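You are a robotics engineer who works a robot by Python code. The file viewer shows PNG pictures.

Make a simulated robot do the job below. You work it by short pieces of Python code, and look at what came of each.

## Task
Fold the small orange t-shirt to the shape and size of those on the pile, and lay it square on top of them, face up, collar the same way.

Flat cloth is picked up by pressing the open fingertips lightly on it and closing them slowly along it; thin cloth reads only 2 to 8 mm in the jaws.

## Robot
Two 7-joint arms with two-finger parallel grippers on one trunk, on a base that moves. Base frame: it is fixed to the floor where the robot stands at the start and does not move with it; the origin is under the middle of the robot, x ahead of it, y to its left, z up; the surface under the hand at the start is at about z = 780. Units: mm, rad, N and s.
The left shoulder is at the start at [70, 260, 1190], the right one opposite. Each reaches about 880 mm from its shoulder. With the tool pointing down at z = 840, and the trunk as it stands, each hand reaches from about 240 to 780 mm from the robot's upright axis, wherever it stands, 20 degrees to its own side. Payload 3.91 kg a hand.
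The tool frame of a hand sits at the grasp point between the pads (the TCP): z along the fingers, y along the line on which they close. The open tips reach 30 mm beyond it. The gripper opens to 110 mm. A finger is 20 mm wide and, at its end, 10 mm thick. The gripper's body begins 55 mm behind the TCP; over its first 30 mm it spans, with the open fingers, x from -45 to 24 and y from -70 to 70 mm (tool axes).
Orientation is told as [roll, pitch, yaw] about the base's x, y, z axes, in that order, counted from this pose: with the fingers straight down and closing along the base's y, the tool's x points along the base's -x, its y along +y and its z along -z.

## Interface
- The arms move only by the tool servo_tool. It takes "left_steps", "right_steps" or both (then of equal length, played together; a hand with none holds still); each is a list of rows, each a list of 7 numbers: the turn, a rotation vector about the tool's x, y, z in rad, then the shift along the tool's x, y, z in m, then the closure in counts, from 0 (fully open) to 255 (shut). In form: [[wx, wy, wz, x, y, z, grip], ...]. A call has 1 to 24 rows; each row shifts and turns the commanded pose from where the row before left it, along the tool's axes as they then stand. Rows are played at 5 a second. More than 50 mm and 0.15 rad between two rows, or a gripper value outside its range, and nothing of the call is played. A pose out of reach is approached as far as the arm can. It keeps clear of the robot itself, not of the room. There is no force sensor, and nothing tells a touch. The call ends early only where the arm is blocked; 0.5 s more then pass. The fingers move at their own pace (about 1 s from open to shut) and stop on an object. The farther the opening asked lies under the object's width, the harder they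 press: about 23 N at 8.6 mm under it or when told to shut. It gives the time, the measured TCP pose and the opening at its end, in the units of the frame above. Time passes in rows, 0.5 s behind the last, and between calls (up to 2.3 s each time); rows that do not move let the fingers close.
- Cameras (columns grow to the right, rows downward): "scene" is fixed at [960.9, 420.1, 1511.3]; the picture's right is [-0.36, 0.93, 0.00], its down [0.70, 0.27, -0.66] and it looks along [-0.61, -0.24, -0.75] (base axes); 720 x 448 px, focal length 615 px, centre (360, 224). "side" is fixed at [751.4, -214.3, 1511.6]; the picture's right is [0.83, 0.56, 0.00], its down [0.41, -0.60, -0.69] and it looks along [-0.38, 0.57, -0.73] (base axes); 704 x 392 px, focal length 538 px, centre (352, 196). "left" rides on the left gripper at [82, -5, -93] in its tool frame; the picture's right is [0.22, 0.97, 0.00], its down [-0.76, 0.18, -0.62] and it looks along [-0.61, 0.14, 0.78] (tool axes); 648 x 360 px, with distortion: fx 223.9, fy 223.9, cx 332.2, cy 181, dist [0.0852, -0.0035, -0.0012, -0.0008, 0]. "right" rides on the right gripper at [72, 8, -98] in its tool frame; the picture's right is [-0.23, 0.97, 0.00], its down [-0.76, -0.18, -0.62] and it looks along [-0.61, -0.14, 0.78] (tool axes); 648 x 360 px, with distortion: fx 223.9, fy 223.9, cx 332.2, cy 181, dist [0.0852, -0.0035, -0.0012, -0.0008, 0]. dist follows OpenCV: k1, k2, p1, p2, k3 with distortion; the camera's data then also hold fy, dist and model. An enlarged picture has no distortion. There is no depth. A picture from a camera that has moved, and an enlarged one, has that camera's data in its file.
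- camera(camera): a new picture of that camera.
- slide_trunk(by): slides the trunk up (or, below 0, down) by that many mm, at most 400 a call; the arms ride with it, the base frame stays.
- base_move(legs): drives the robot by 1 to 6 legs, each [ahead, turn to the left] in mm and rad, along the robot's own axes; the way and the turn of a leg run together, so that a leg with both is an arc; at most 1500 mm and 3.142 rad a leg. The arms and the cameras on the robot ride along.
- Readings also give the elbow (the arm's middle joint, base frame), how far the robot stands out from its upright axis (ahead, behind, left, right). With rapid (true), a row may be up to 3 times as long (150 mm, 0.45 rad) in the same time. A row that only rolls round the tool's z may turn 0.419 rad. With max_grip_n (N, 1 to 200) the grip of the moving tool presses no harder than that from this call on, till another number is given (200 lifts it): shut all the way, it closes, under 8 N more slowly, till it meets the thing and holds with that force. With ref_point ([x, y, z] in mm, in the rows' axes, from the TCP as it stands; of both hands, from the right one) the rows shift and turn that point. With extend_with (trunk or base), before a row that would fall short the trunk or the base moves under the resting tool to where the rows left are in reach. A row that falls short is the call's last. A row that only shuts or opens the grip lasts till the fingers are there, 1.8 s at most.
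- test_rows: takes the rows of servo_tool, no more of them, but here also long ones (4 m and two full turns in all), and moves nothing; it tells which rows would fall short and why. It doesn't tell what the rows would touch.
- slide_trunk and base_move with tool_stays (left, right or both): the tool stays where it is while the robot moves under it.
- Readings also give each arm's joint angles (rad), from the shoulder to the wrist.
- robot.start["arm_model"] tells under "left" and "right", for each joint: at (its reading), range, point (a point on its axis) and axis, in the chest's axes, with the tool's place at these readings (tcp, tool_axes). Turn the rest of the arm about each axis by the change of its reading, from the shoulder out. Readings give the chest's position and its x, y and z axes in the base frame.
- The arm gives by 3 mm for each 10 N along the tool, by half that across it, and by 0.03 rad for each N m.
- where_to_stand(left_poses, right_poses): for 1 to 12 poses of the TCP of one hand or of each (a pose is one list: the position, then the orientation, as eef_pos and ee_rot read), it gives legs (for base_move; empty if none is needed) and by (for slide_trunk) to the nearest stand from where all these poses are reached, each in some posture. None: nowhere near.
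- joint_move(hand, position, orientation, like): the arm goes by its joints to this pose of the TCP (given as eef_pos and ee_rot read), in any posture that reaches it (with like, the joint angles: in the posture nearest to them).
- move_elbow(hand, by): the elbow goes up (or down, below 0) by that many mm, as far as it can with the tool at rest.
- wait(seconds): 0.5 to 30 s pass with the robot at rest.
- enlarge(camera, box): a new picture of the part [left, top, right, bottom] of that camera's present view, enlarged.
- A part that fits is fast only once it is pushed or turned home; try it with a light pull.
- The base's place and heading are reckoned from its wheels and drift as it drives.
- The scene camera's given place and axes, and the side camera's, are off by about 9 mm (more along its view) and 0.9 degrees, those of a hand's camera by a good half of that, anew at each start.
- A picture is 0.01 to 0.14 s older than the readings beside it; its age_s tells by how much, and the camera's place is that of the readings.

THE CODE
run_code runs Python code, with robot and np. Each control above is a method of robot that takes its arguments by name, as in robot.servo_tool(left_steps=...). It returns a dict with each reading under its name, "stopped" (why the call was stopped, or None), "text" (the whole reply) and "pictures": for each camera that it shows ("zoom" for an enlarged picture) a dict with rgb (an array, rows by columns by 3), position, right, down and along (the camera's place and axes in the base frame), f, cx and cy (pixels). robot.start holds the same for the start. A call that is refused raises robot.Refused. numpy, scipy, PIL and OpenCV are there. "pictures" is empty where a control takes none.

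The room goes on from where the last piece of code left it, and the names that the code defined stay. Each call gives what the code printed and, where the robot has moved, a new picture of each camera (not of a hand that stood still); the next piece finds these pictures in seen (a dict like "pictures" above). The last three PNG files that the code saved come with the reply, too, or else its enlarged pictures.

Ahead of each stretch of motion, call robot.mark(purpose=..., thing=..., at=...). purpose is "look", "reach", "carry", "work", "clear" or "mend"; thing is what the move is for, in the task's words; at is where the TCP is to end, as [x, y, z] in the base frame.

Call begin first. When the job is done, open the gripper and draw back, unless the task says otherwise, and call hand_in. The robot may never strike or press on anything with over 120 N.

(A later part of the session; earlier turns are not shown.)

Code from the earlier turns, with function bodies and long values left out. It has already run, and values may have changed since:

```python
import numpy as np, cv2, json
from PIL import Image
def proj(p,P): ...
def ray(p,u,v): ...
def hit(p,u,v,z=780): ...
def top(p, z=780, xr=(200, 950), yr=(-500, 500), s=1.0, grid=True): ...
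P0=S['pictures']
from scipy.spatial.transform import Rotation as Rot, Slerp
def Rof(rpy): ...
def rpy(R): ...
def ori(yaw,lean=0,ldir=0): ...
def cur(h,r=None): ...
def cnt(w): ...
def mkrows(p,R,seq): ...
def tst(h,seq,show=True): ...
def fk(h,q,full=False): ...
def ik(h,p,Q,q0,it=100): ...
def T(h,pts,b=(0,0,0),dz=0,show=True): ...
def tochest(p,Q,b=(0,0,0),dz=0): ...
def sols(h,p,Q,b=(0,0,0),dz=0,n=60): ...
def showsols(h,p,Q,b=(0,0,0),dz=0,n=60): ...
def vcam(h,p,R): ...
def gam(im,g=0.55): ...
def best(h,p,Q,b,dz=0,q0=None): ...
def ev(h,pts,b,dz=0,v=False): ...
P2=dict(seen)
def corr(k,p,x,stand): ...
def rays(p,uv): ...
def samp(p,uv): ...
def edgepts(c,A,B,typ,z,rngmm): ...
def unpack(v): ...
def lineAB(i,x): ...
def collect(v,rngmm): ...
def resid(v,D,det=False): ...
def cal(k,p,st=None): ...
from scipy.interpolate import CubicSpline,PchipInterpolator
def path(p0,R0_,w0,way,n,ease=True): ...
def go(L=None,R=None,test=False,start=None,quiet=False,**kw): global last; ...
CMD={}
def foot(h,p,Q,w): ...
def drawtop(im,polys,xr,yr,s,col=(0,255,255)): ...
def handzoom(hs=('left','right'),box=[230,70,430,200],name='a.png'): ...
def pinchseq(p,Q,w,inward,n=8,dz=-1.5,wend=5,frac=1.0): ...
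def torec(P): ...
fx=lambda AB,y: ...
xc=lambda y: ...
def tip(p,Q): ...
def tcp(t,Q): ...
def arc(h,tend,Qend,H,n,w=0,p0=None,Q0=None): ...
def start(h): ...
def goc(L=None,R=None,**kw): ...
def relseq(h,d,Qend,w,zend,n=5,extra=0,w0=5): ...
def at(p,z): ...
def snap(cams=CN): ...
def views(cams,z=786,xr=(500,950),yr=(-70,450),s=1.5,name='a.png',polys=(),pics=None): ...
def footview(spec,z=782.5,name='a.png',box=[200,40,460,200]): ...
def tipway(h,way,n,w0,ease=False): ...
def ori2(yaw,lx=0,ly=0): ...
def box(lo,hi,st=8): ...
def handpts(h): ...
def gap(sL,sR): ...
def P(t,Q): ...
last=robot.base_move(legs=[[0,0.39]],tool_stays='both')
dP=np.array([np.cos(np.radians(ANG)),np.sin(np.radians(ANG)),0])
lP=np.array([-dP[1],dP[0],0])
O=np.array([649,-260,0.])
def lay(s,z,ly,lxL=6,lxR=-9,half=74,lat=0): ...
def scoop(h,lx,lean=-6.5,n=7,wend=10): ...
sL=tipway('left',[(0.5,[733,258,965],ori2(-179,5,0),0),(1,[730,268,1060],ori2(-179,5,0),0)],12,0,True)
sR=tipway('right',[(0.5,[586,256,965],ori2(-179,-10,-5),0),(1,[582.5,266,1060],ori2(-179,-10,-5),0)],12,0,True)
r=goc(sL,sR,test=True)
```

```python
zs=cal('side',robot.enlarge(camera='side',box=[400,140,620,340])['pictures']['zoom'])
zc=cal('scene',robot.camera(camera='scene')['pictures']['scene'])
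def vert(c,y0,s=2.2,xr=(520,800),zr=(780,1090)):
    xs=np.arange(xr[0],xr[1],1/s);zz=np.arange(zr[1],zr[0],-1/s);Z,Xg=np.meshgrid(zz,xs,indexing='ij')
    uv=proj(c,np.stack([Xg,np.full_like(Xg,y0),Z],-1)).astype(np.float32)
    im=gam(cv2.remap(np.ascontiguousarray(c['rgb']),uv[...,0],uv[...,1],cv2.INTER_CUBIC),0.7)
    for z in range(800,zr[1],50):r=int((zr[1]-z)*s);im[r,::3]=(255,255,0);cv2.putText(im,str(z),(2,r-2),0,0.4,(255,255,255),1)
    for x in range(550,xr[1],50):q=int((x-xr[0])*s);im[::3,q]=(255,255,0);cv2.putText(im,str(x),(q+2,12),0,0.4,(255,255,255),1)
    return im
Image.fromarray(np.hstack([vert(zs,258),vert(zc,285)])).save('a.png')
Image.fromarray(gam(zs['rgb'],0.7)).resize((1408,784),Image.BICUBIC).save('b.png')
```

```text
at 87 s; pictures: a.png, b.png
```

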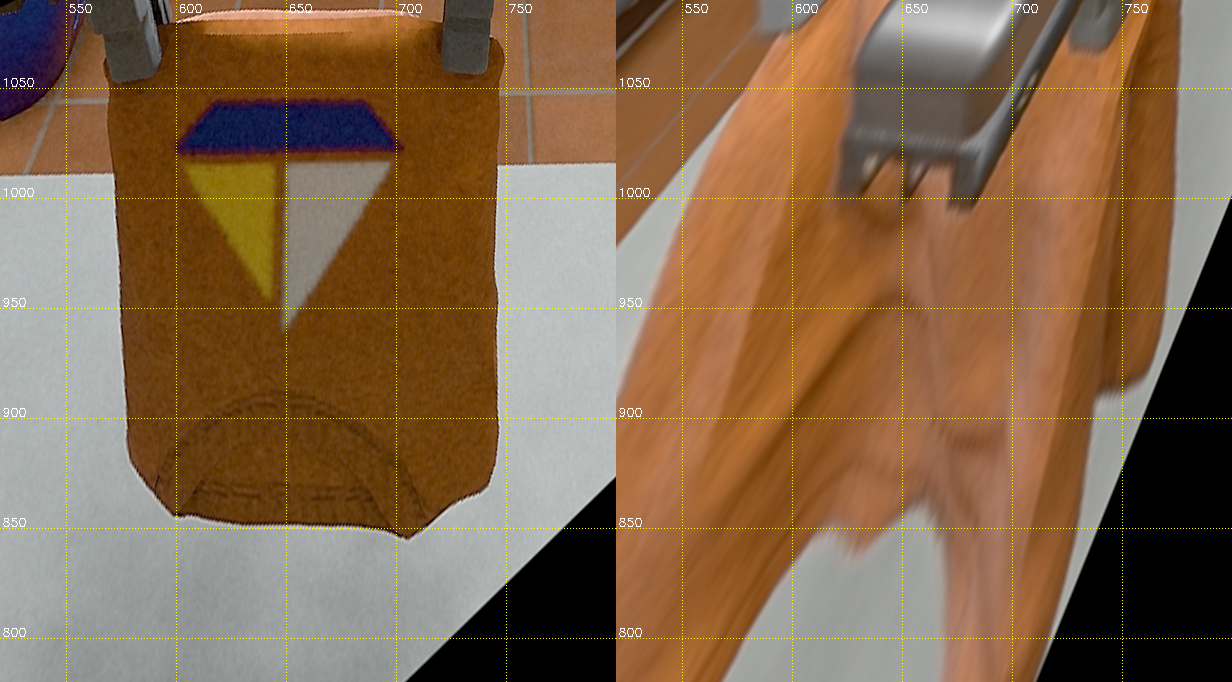

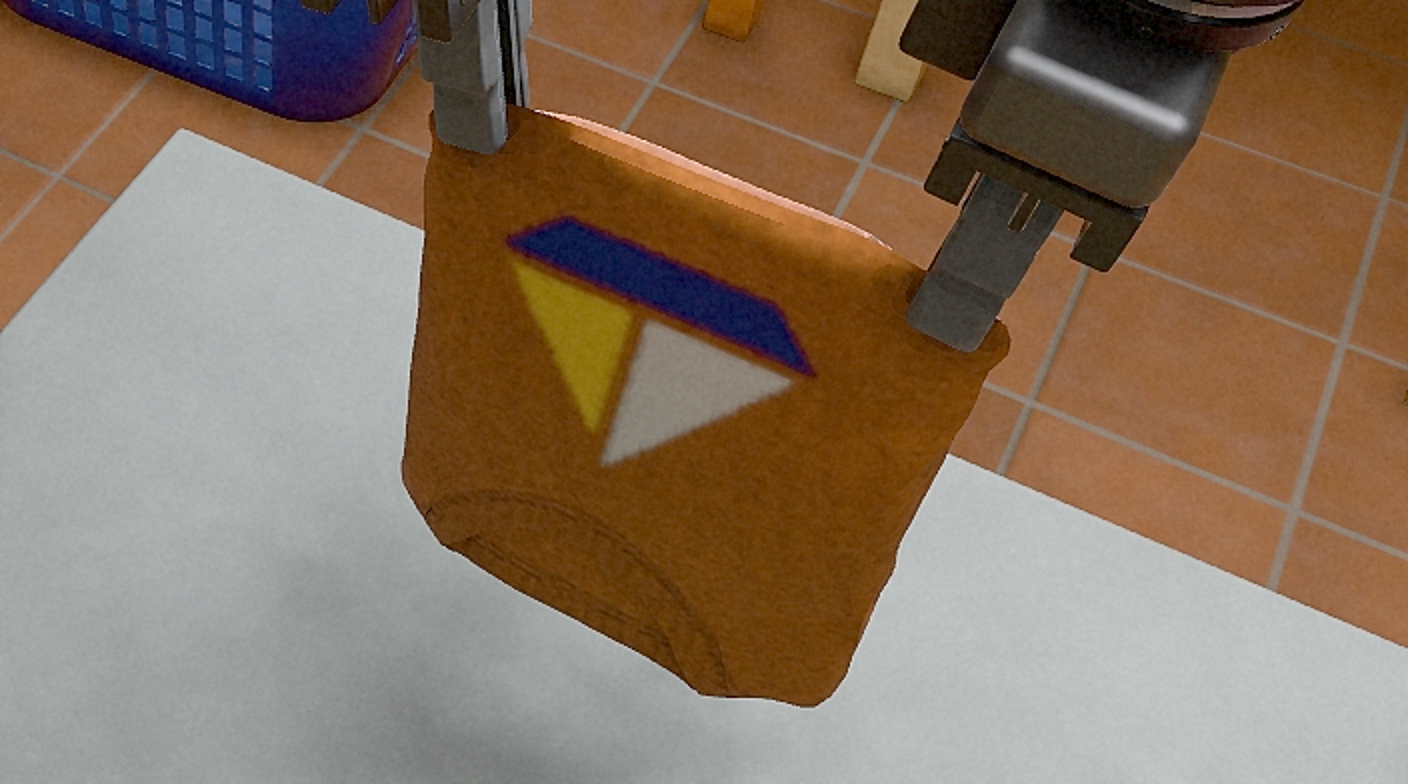

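```python
def pair(c,phi,ly,lxL,lxR,half=73.7,lyR=None):
    a=np.radians(phi);u=np.array([np.cos(a),np.sin(a),0]);c=np.array(c,float)
    QL=ori2(phi-180,lxL,ly);QR=ori2(phi-180,lxR,ly if lyR is None else lyR)
    return (tcp(c+u*half,QL),QL,0),(tcp(c-u*half,QR),QR,0)
def pairpath(keys,n,ease=True):
    ts=[k[0] for k in keys];f=PchipInterpolator(ts,np.array([k[1] for k in keys],float));u=np.arange(1,n+1)/n
    if ease:u=0.6*u+0.4*(3*u*u-2*u**3)
    out=[pair(v[:3],v[3],v[4],v[5],v[6],lyR=v[7]) for v in f(np.clip(u,0,1))]
    return [o[0] for o in out],[o[1] for o in out]
def onpile(s,z,lat=-2):return list(O+dP*s+lP*lat+[0,0,z])
def plan(c0,phi0):
    A=pairpath([(0,[*c0,phi0,0,5,-10,-5]),(0.5,[765,-150,1062,(phi0+112.6)/2,12,5,-10,12]),(1,[*onpile(262,1052),112.6,30,6,-10,30])],24)
    B=pairpath([(0,[*onpile(262,1052),112.6,30,6,-10,30]),(0.18,[*onpile(258,1001),112.6,30,6,-10,30]),(0.33,[*onpile(212,988),112.6,30,6,-10,30]),(0.65,[*onpile(118,897),112.6,28,8,-10,28]),(0.85,[*onpile(58,850),112.6,27,10,-10,27]),(1,[*onpile(22,838),112.6,26,10,-10,26])],24)
    return A,B
def emul(seq,dh):
    x0,y0,_=last['robot x, y, heading'];Rz=Rot.from_euler('z',-dh).as_matrix();o=np.array([x0,y0,0])
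    return [(Rz@(p-o)+o,Rz@Q,w) for p,Q,w in seq]
for hd in (-17,-21):
    dh=np.radians(hd)-last['robot x, y, heading'][2]
    c=(tip(*cur('left'))+tip(*cur('right')))/2;c0=emul([(c,np.eye(3),0)],-dh)[0][0]
    A,B=plan(c0,1+np.degrees(dh));print(hd,c0.round(),gap(*A).min(),gap(*B).min())
    go(emul(A[0],dh),emul(A[1],dh),test=True)
    go(emul(A[0][1::2]+B[0][1::2],dh),emul(A[1][1::2]+B[1][1::2],dh),test=True)
```

```text
-17 [ 723.  -73. 1060.] 24.0 27.0
left rows 24 max step 5.8 0.134
right rows 24 max step 20.6 0.135
every row is in reach
left rows 24 max step 43.6 0.267
right rows 24 max step 43.6 0.269
every row is in reach
-21 [ 716. -108. 1060.] 24.0 27.0
left rows 24 max step 7.8 0.137
right rows 24 max step 20.7 0.138
every row is in reach
left rows 24 max step 43.6 0.274
right rows 24 max step 43.6 0.276
every row is in reach
at 87 s; pictures: scene, side
```

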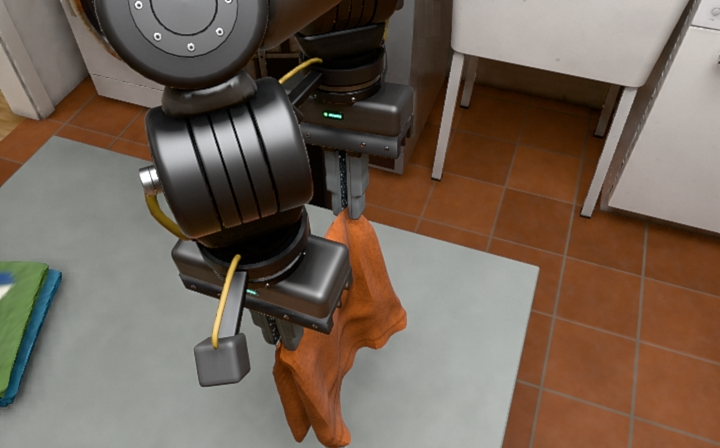

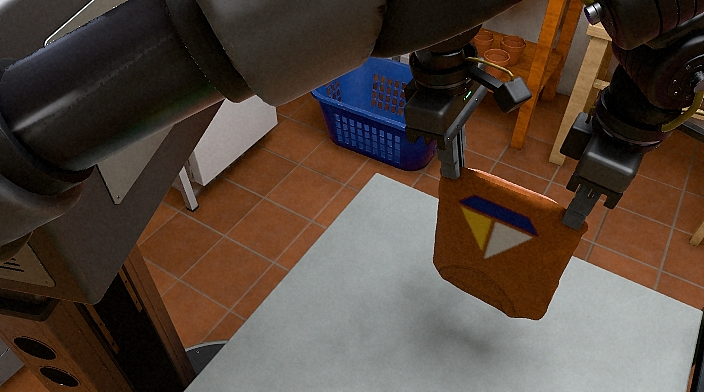

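```python
dh=np.radians(-19)-last['robot x, y, heading'][2]
robot.mark(purpose='carry',thing='folded orange t-shirt to the pile',at=[720,-90,1090])
last=robot.base_move(legs=[[0,float(dh)]]);print(last['text'])
for h in('left','right'):CMD[h]=cur(h)
PO=[np.array([(621,-180),(684,-340),(863,-262),(867,-220),(849,-172.5),(831,-125),(796,-103)])]
views(['left','right'],z=811,xr=(560,940),yr=(-420,0),s=2,name='a.png',polys=PO)
```

```text
time_s: 89.5
left_eef_pos: [777.7, -142.8, 1090.0]
left_ee_rot: [-0.003, -0.086, 2.437]
left_gripper_width: 4.8
left_joint angles: [1.969, -0.066, -2.108, 1.203, -1.246, 0.632, -0.707]
left_elbow: [682.0, 60.0, 1403.0]
right_eef_pos: [659.4, -43.6, 1089.6]
right_ee_rot: [-0.092, 0.174, 2.412]
right_gripper_width: 4.8
right_joint angles: [2.03, -0.278, -1.819, 1.672, -1.211, 0.211, 0.777]
right_elbow: [543.0, -247.0, 1423.0]
trunk travel left (down, up): [-782.0, 158.0]
robot x, y, heading: [212.6, 2.3, -0.33]
stands out: [690.0, 280.0, 320.0, 330.0]
chest position: [214.5, 1.2, 1272.2]
chest axes: [[0.9447, -0.3278, -0.0003], [0.3278, 0.9447, 0.0006], [0.0001, -0.0007, 1.0]]
at 90 s; pictures: scene, right, left, side, a.png
```

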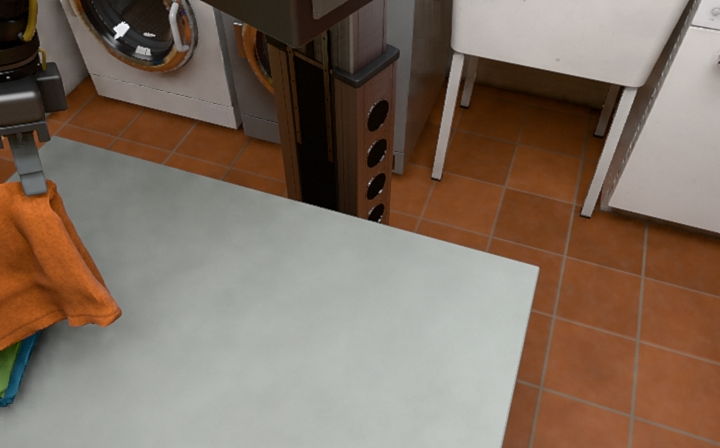

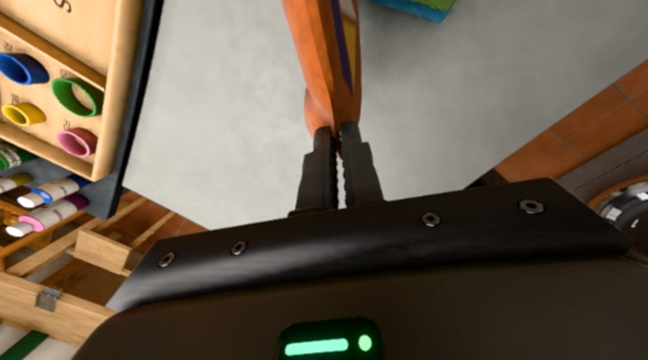

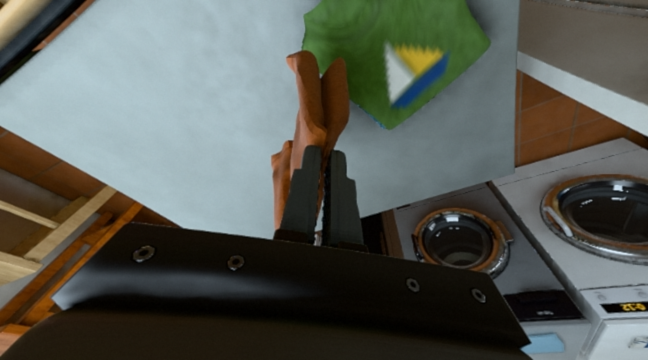

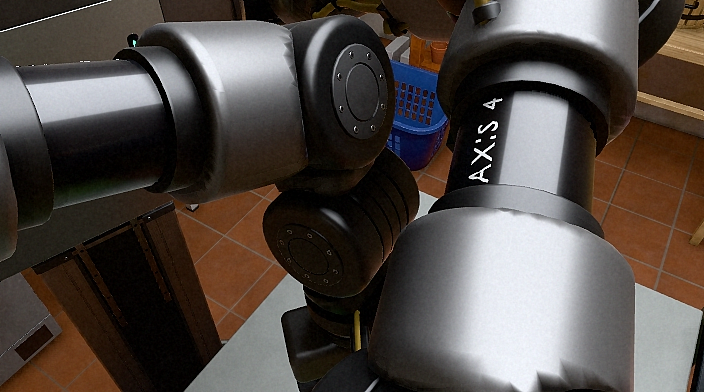

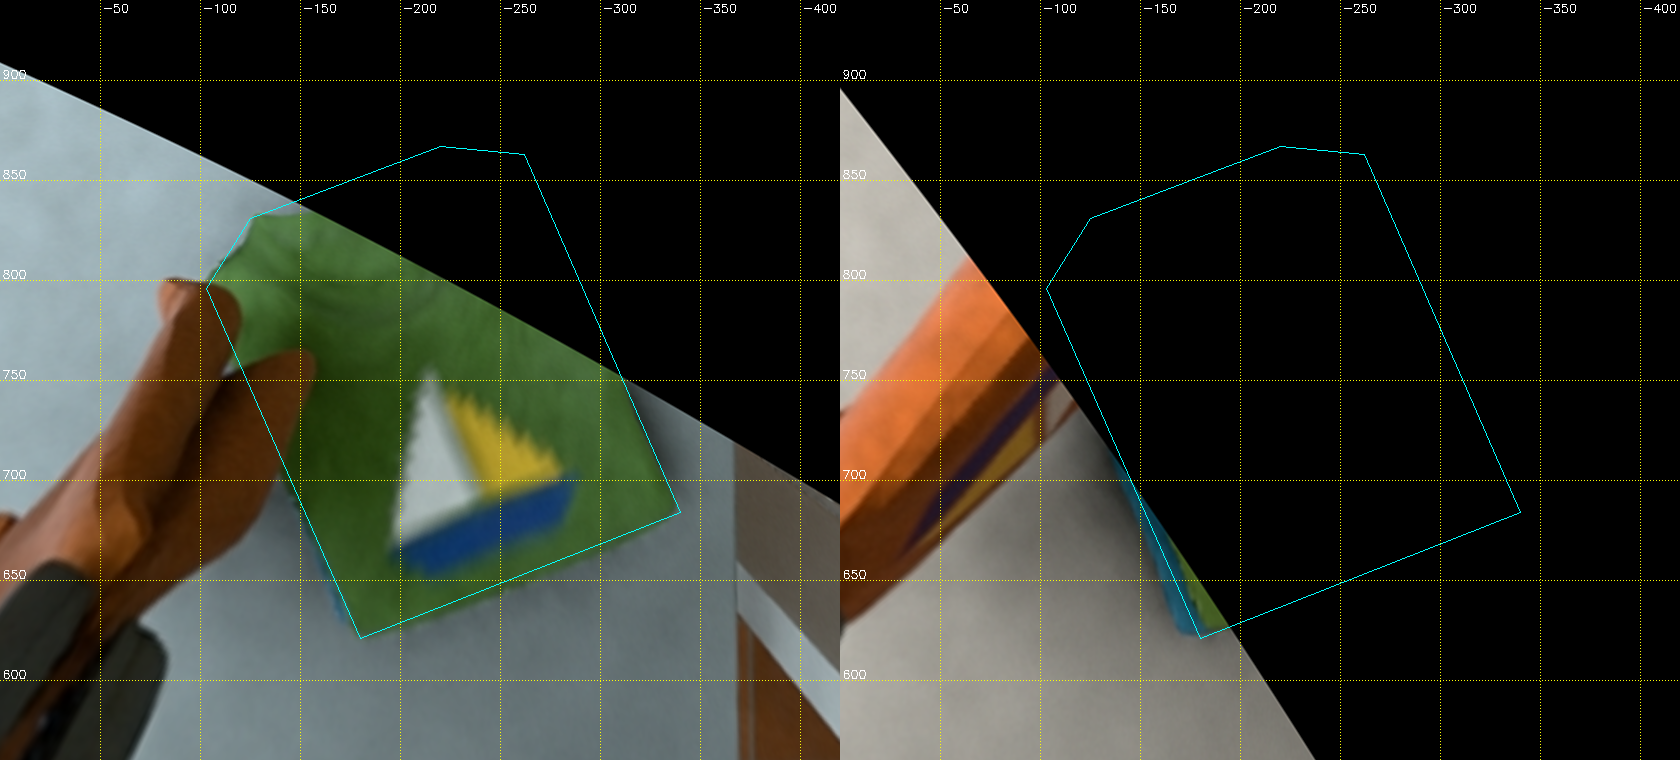

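```python
tL=tip(*cur('left'));tR=tip(*cur('right'));c0=(tL+tR)/2;phi0=np.degrees(np.arctan2(*(tL-tR)[[1,0]]));print(c0,phi0,np.linalg.norm(tL-tR))
A,B=plan(c0,phi0);print(gap(*A).min());r=goc(*A,test=True)
if 'every row' in r['text']:
    robot.mark(purpose='carry',thing='folded orange t-shirt to the pile',at=A[0][-1][0].round().tolist())
    goc(*A);handzoom(name='b.png',box=[160,0,520,230])
```

```text
[ 720.44373242  -93.02757235 1060.14447813] -40.95197212352907 146.57578941380015
24.0
left rows 24 max step 6.5 0.136
right rows 24 max step 20.7 0.137
every row is in reach
t 96.0 stopped stopped in row 21 (right hand): the arm was blocked; the commanded pose is now the measured one
time_s: 96.0
left_eef_pos: [831.2, -77.6, 1084.4]
left_ee_rot: [0.405, -0.096, -1.672]
left_gripper_width: 4.0
left_joint angles: [1.906, 0.272, -1.909, 1.684, -1.23, -0.117, 1.655]
left_elbow: [725.0, 178.0, 1384.0]
right_eef_pos: [820.8, -231.0, 1085.2]
right_ee_rot: [0.424, 0.15, -1.566]
right_gripper_width: 4.6
right_joint angles: [1.998, 0.093, -2.211, 1.454, -0.674, 0.182, -1.972]
right_elbow: [525.0, -392.0, 1412.0]
left joints allow a turn about the tool's z of: [4.887, -1.396]
right joints allow a turn about the tool's z of: [5.411, -1.222]
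trunk travel left (down, up): [-782.0, 158.0]
robot x, y, heading: [212.6, 2.3, -0.33]
stands out: [690.0, 280.0, 410.0, 340.0]
chest position: [214.4, 6.8, 1271.6]
chest axes: [[0.9447, -0.328, 0.0014], [0.328, 0.9447, -0.0039], [-0.0001, 0.0041, 1.0]]
stopped in row 21 (right hand): the arm was blocked; the commanded pose is now the measured one
left at [ 831.2  -77.6 1084.4] err [-17.1  18.4   6.6] [-0.02   0.12  -0.454] w 4.0 q [1.906, 0.272, -1.909, 1.684, -1.23, -0.117, 1.655] chest z 1271.6
right at [ 820.8 -231.  1085.2] err [-87.5   8.7   7.6] [-0.026  0.103 -0.461] w 4.6 q [1.998, 0.093, -2.211, 1.454, -0.674, 0.182, -1.972] chest z 1271.6
at 97 s; pictures: scene, right, left, side, b.png
```

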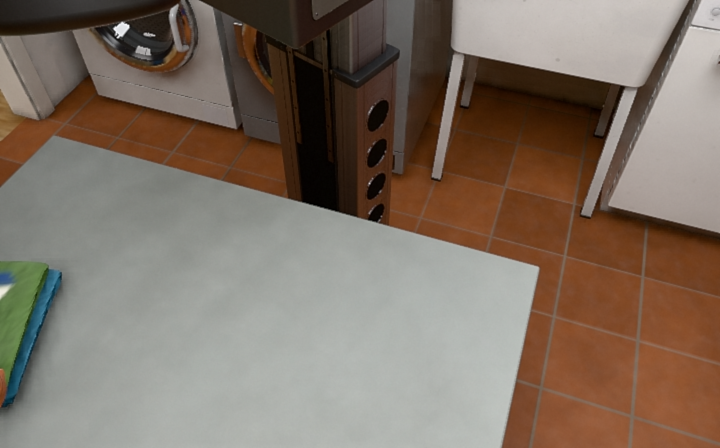

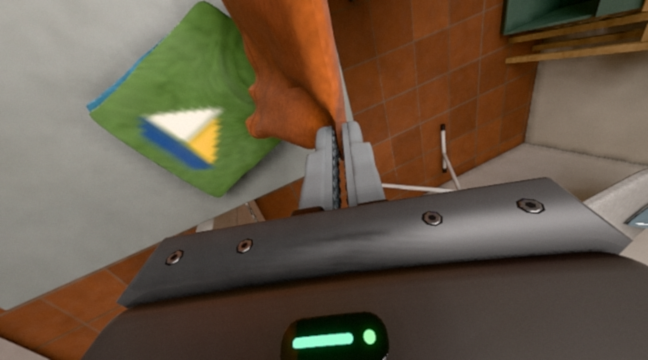

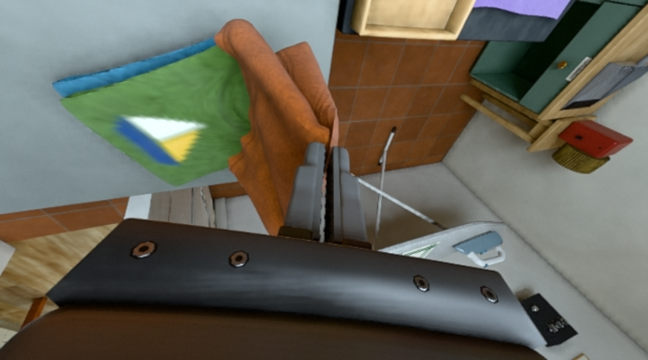

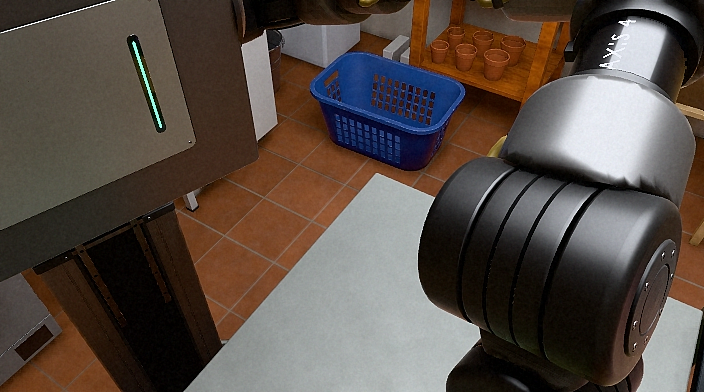

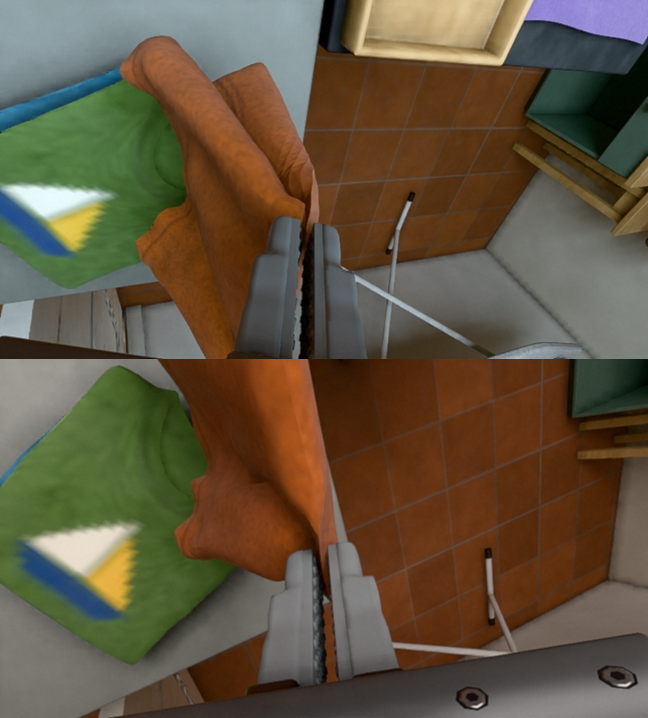

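```python
def tri(obs):
    Amat=np.zeros((3,3));bv=np.zeros(3)
    for c,u,v in obs:
        r=ray(c,u,v);r/=np.linalg.norm(r);M=np.eye(3)-np.outer(r,r);Amat+=M;bv+=M@c['position']
    p=np.linalg.solve(Amat,bv);return p.round(),[np.linalg.norm(proj(c,p)-[u,v]).round(1) for c,u,v in obs]
c0_=cal('right',P0['right'],0);c2_=cal('right',P2['right'])
print('knob a',tri([(c0_,45,180),(c2_,25,85)]),'knob b',tri([(c0_,115,228),(c2_,25,85)]))
print('door foot',hit(c0_,135,100,0),hit(c0_,170,142,0),hit(c2_,128,38,0),hit(c2_,190,195,0))
now=snap(['left','right'])
Image.fromarray(np.vstack([np.hstack([gam(P0['right']['rgb'],0.7),gam(P2['right']['rgb'],0.7)]),np.hstack([gam(now['left']['rgb'],0.7),gam(now['right']['rgb'],0.7)])])).resize((1944,1080),Image.BICUBIC).save('a.png')
Rc=np.array(last['chest axes']).T
for h in('left','right'):
    pts=fk(h,last[h+'_joint angles'],True)[2]@Rc.T+last['chest position'];print(h,pts.round().tolist())
print(gap([(*cur('left'),0)],[(*cur('right'),0)]))
for i in (17,18,19,20,21):print(i+1,A[0][i][0].round(),A[1][i][0].round(),np.degrees(rpy(A[1][i][1])).round())
```

```text
knob a (array([ 616., -773.,  693.]), [np.float64(21.6), np.float64(26.8)]) knob b (array([ 618., -467.,  911.]), [np.float64(1.1), np.float64(1.7)])
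door foot [  598.33769567 -1080.10740683     0.        ] [  836.95497209 -1078.07397672     0.        ] [ 582.83883068 -964.99559558    0.        ] [ 1494.10163676 -1305.84418031     0.        ]
left [[342.0, 161.0, 1271.0], [366.0, 229.0, 1271.0], [473.0, 224.0, 1307.0], [725.0, 183.0, 1384.0], [737.0, -45.0, 1333.0], [758.0, -54.0, 1258.0], [779.0, -61.0, 1208.0]]
right [[219.0, -194.0, 1272.0], [195.0, -262.0, 1273.0], [289.0, -306.0, 1320.0], [525.0, -387.0, 1414.0], [699.0, -262.0, 1321.0], [742.0, -257.0, 1256.0], [765.0, -250.0, 1207.0]]
[23.]
18 [ 828.  -82. 1086.] [ 801. -235. 1085.] [ 23.   9. -96.]
19 [ 831.  -82. 1084.] [ 821. -238. 1084.] [ 24.   9. -89.]
20 [ 834.  -84. 1083.] [ 841. -240. 1083.] [ 26.   9. -83.]
21 [ 837.  -87. 1082.] [ 860. -241. 1081.] [ 27.   9. -77.]
22 [ 841.  -90. 1080.] [ 878. -241. 1080.] [ 28.   9. -72.]
at 99 s; pictures: a.png
```

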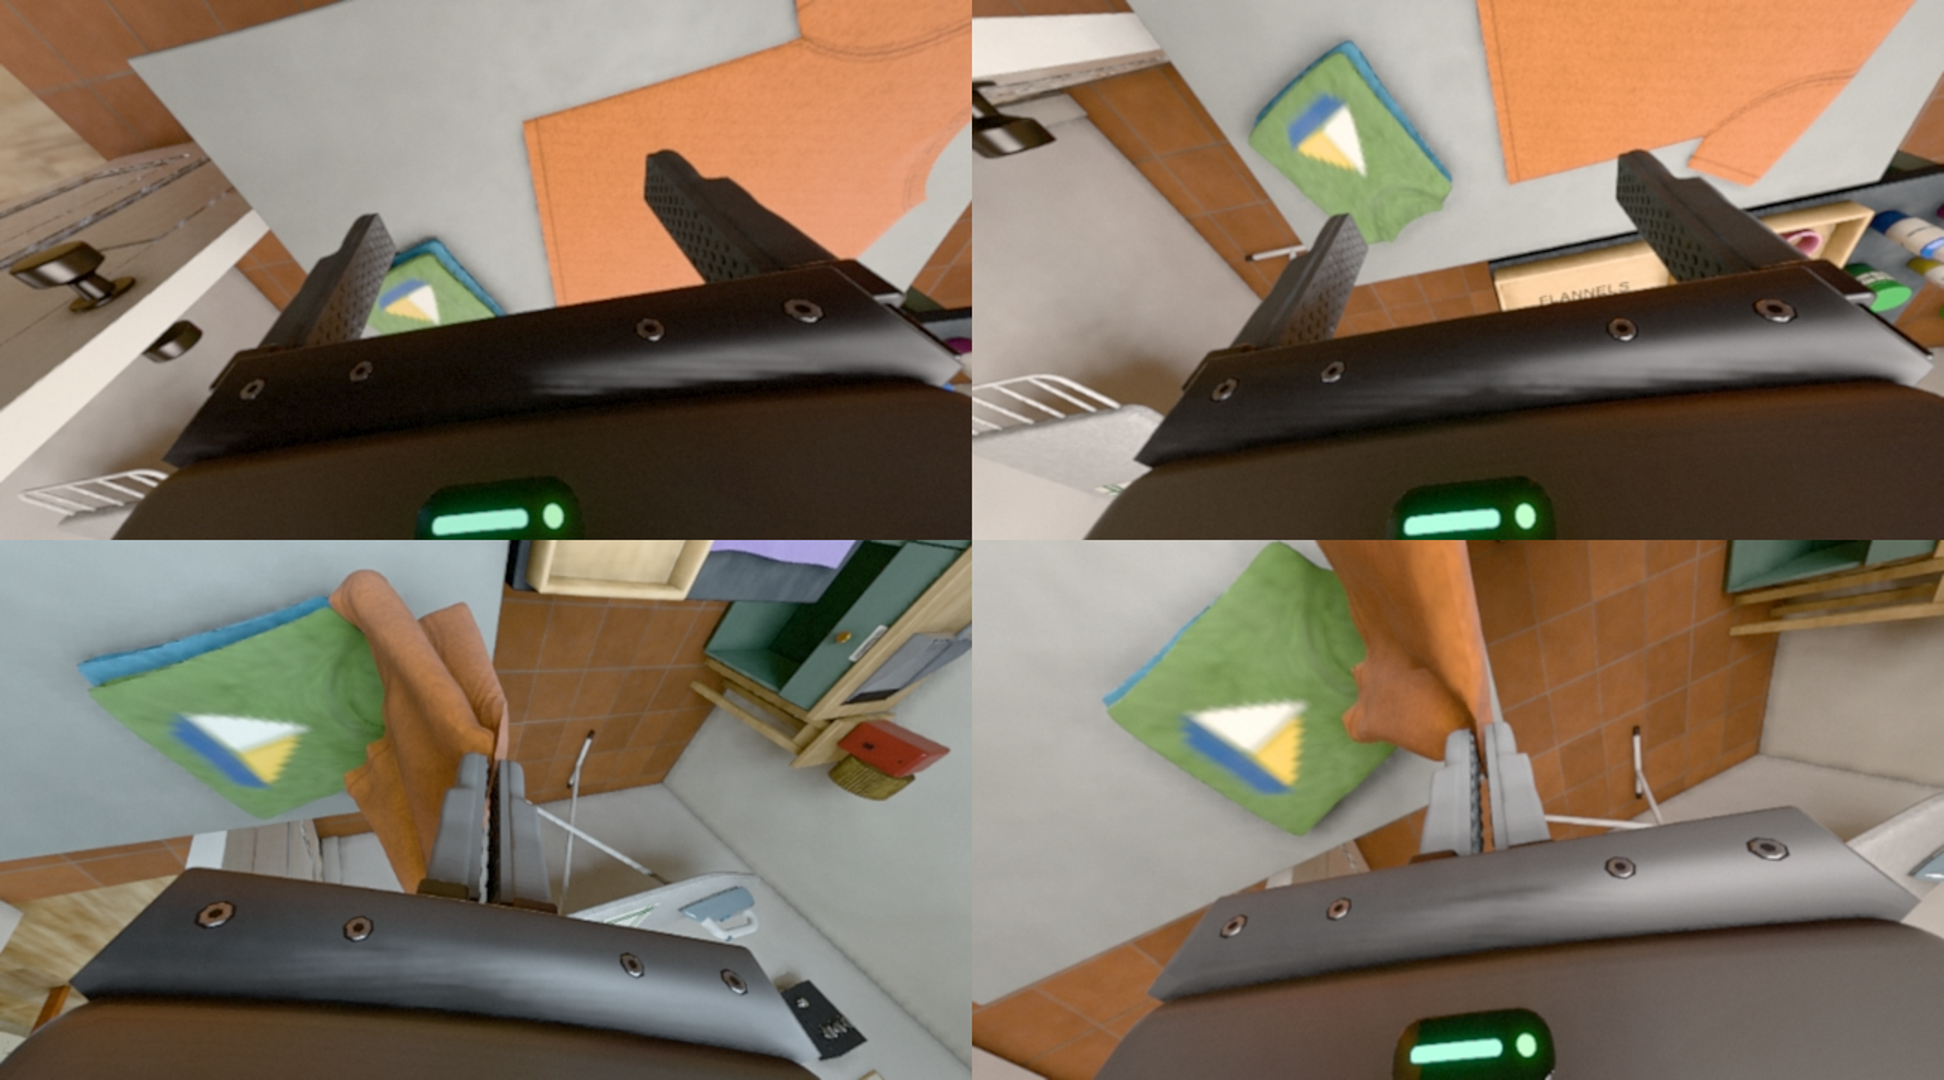

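```python
def bearing(c,pts):
    d=np.mean([ray(c,*q)[:2]/np.linalg.norm(ray(c,*q)[:2]) for q in pts],0);print('  ',[np.degrees(np.arctan2(*ray(c,*q)[[1,0]])).round(1) for q in pts]);return c['position'][:2],d
def inter(a,b):
    t=np.linalg.solve(np.c_[a[1],-b[1]],b[0]-a[0]);return (a[0]+a[1]*t[0]).round()
e1=inter(bearing(c0_,[(168,141),(0,277)]),bearing(c2_,[(107,9),(0,12)]));e2=inter(bearing(c0_,[(178,152),(0,320)]),bearing(c2_,[(128,40),(0,57)]))
print('door edge corners',e1,e2)
cl=cal('left',now['left']);print(bearing(cl,[(128,198),(124,218)]),bearing(cl,[(148,195),(148,220)]))
a=robot.enlarge(camera='left',box=[90,170,270,270])['pictures']['zoom'];Image.fromarray(gam(a['rgb'],0.7)).save('a.png')
Image.fromarray(np.hstack([top(c0_,911,(350,800),(-700,-250),1.5),top(c2_,911,(350,800),(-700,-250),1.5)])).save('b.png')
print(robot.wait.__doc__)
```

```text
[np.float64(-67.0), np.float64(-67.0)]
   [np.float64(-96.9), np.float64(-97.0)]
   [np.float64(-63.4), np.float64(-63.3)]
   [np.float64(-90.5), np.float64(-91.4)]
door edge corners [ 549. -426.] [ 590. -448.]
   [np.float64(-115.4), np.float64(-115.2)]
   [np.float64(-112.0), np.float64(-111.2)]
(array([791.08355392,   9.0129793 ]), array([-0.42705406, -0.90422498])) (array([791.08355392,   9.0129793 ]), array([-0.3680168 , -0.92979429]))
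None
at 99 s; pictures: a.png, b.png
```

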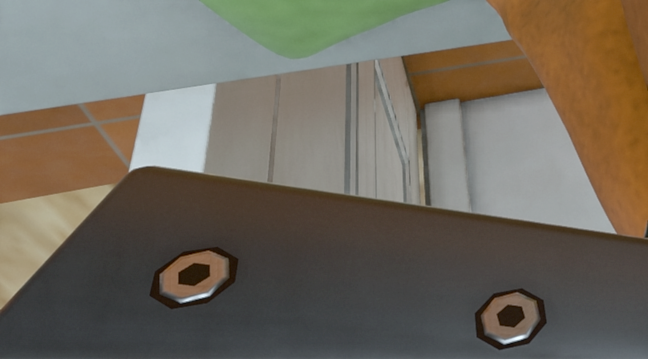

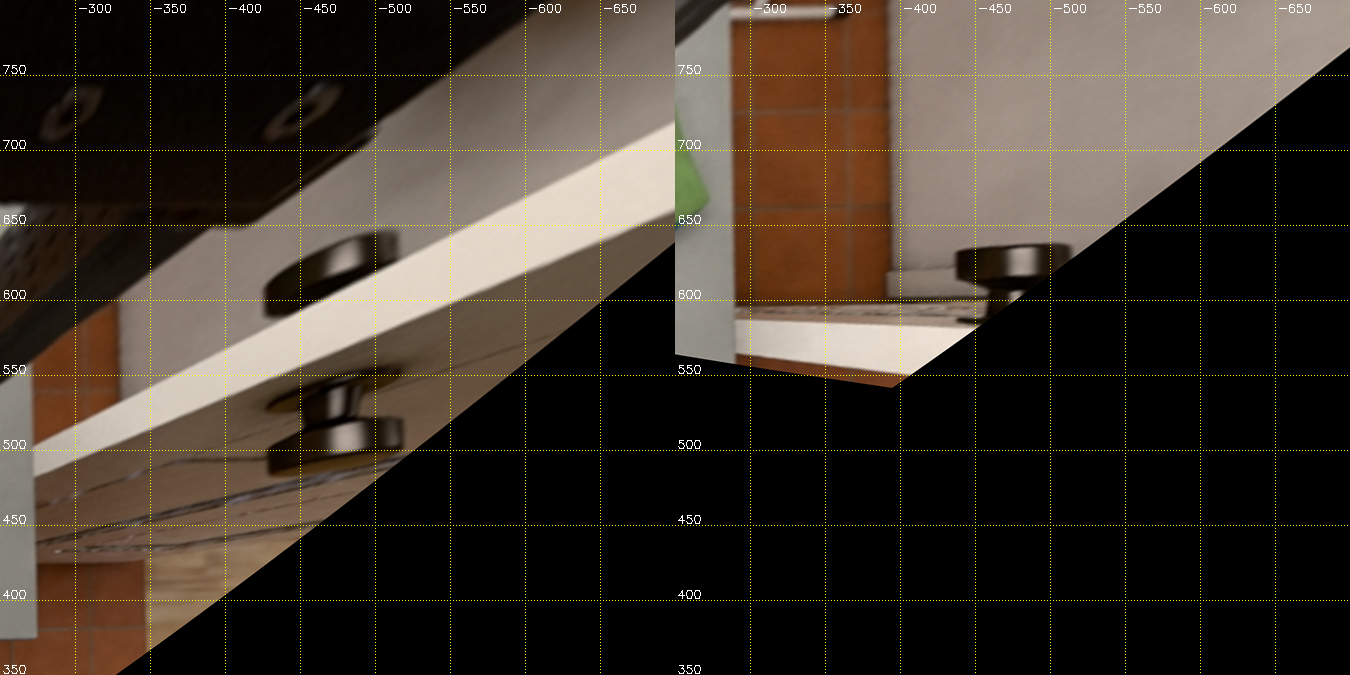

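```python
ca=cal('left',a);print(ca['position'])
b1=bearing(ca,[(147,93),(131,168)]);b2=bearing(ca,[(217,85),(205,168)])
p1=bearing(c0_,[(168,141),(0,277)]);p2=bearing(c0_,[(178,152),(0,320)]);q1=bearing(c2_,[(107,9),(0,12)]);q2=bearing(c2_,[(128,40),(0,57)])
print(inter(b1,p1),inter(b1,q1),inter(b2,p2),inter(b2,q2))
# any fixed floor mark for comparison: door hinge foot, now and at the start
print(hit(ca,420,108,0).round(),hit(c2_,128,40,0).round(),hit(c2_,120,58,0).round())
im=[]
for c in (c0_,c2_,cl): im.append(gam(top(c,0,(300,1000),(-1400,-500),0.7),0.7))
Image.fromarray(np.hstack(im)).save('a.png')
zz=robot.enlarge(camera='right',box=[100,180,300,290])['pictures']['zoom'];Image.fromarray(gam(zz['rgb'],0.7)).save('b.png')
```

```text
[ 791.08355392    9.0129793  1160.70899949]
   [np.float64(-115.2), np.float64(-115.2)]
   [np.float64(-111.3), np.float64(-111.3)]
   [np.float64(-67.0), np.float64(-67.0)]
   [np.float64(-63.4), np.float64(-63.3)]
   [np.float64(-96.9), np.float64(-97.0)]
   [np.float64(-90.5), np.float64(-91.4)]
[ 567. -468.] [ 535. -536.] [ 603. -474.] [ 589. -510.]
[  609. -1323.     0.] [ 589. -971.    0.] [  644. -1064.     0.]
at 99 s; pictures: a.png, b.png
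```

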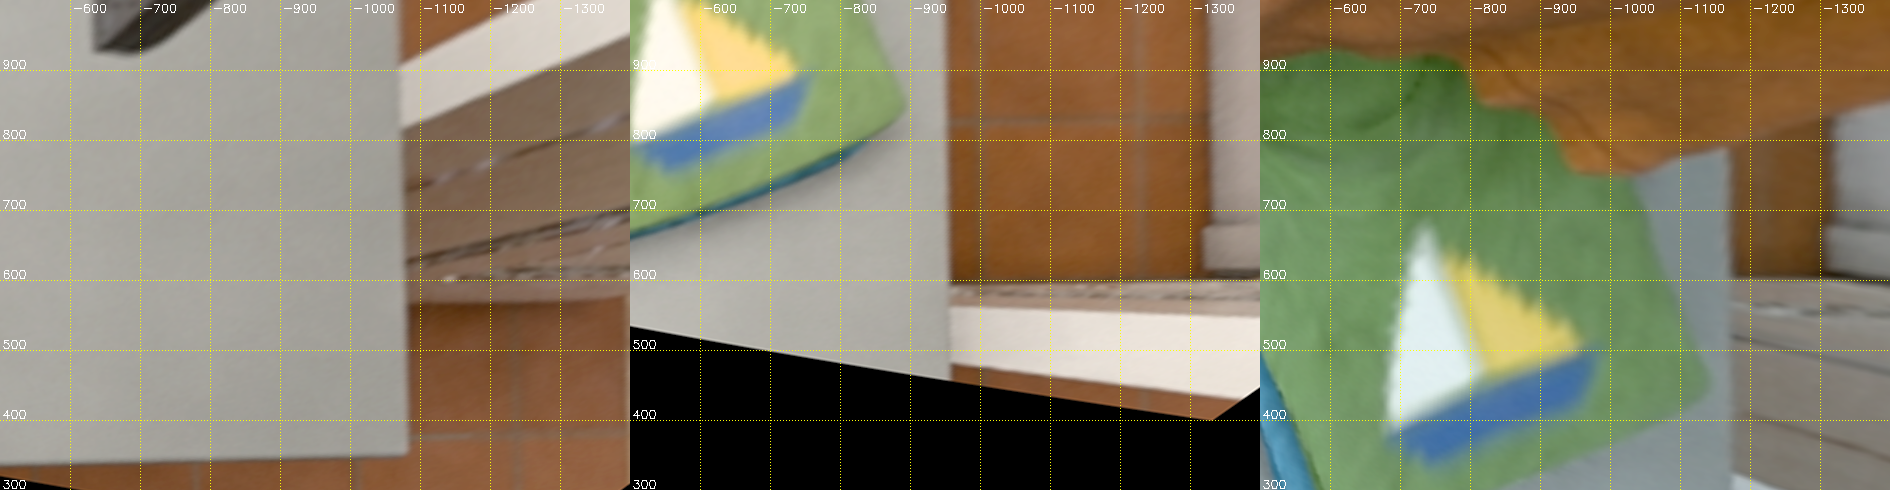

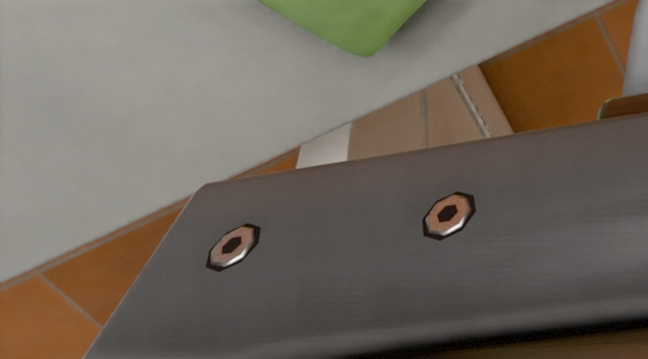

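```python
cz=cal('right',zz);print(cz['position'])
r1=bearing(cz,[(301,146),(297,168)]);r2=bearing(cz,[(351,124),(347,160)])
print('now',inter(b1,r1),inter(b2,r2))
print('mixed',inter(r1,p1),inter(r1,q1),inter(r2,p2),inter(r2,q2))
# the early views once more, with more points on each edge
for nm,c in(('P0',c0_),('P2',c2_)):
    ang=np.radians(np.arange(-110,-55,0.1));el=np.radians(np.arange(-65,-20,0.2))
    D3=np.stack([np.cos(el)[:,None]*np.cos(ang),np.cos(el)[:,None]*np.sin(ang),np.sin(el)[:,None]*np.ones_like(ang)],-1)
    uv=proj(c,c['position']+1000*D3).astype(np.float32);im=cv2.remap(c['rgb'],uv[...,0],uv[...,1],cv2.INTER_CUBIC)[::-1].copy()
    for d in range(-110,-55,5):cv2.putText(im,str(d),(int((d+110)*10),12),0,0.35,(0,255,255),1);im[::4,int((d+110)*10)]=(0,255,255)
    Image.fromarray(im).resize((1100,450)).save(nm+'.png')
```

```text
[ 787.84059089 -178.9983501  1194.05623057]
   [np.float64(-129.1), np.float64(-129.0)]
   [np.float64(-124.0), np.float64(-123.9)]
now [ 586. -428.] [ 622. -426.]
mixed [ 562. -457.] [ 542. -483.] [ 597. -462.] [ 590. -474.]
at 99 s; pictures: P0.png, P2.png
```

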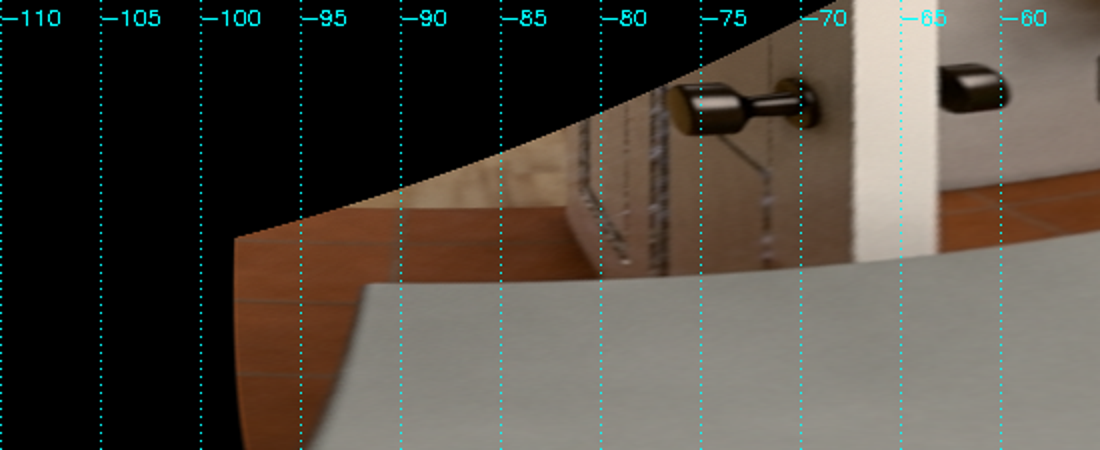

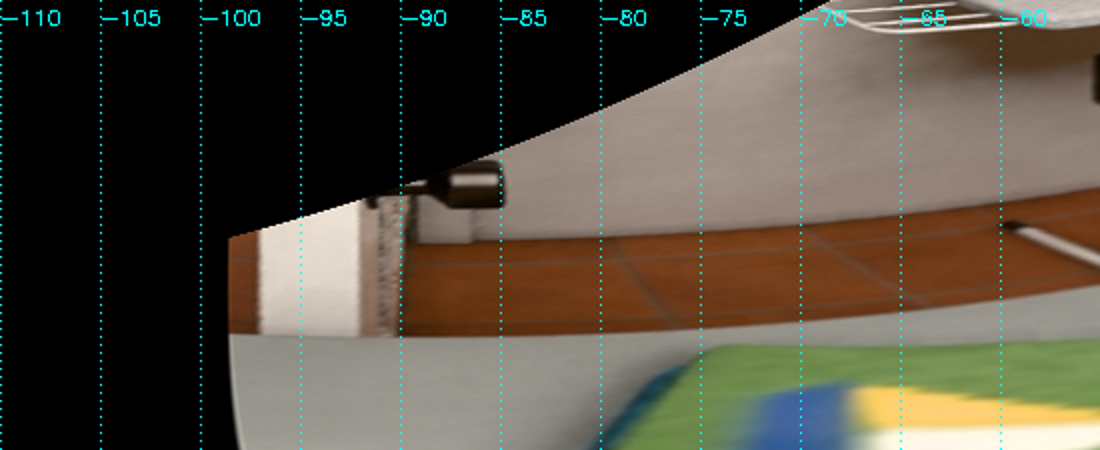

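```python
views(['left','right'],z=811,xr=(560,940),yr=(-420,0),s=2,name='a.png',polys=PO)
TB=[np.array([(370.9,-388.5),(354.3,464.4),(956.6,484),(968,-380)])]
views(['left','right'],z=781,xr=(340,1000),yr=(-520,100),s=1.3,name='b.png',polys=TB)
r=robot.camera(camera='scene');print(r['text'])
```

```text
taken
at 99 s; pictures: a.png, b.png
```

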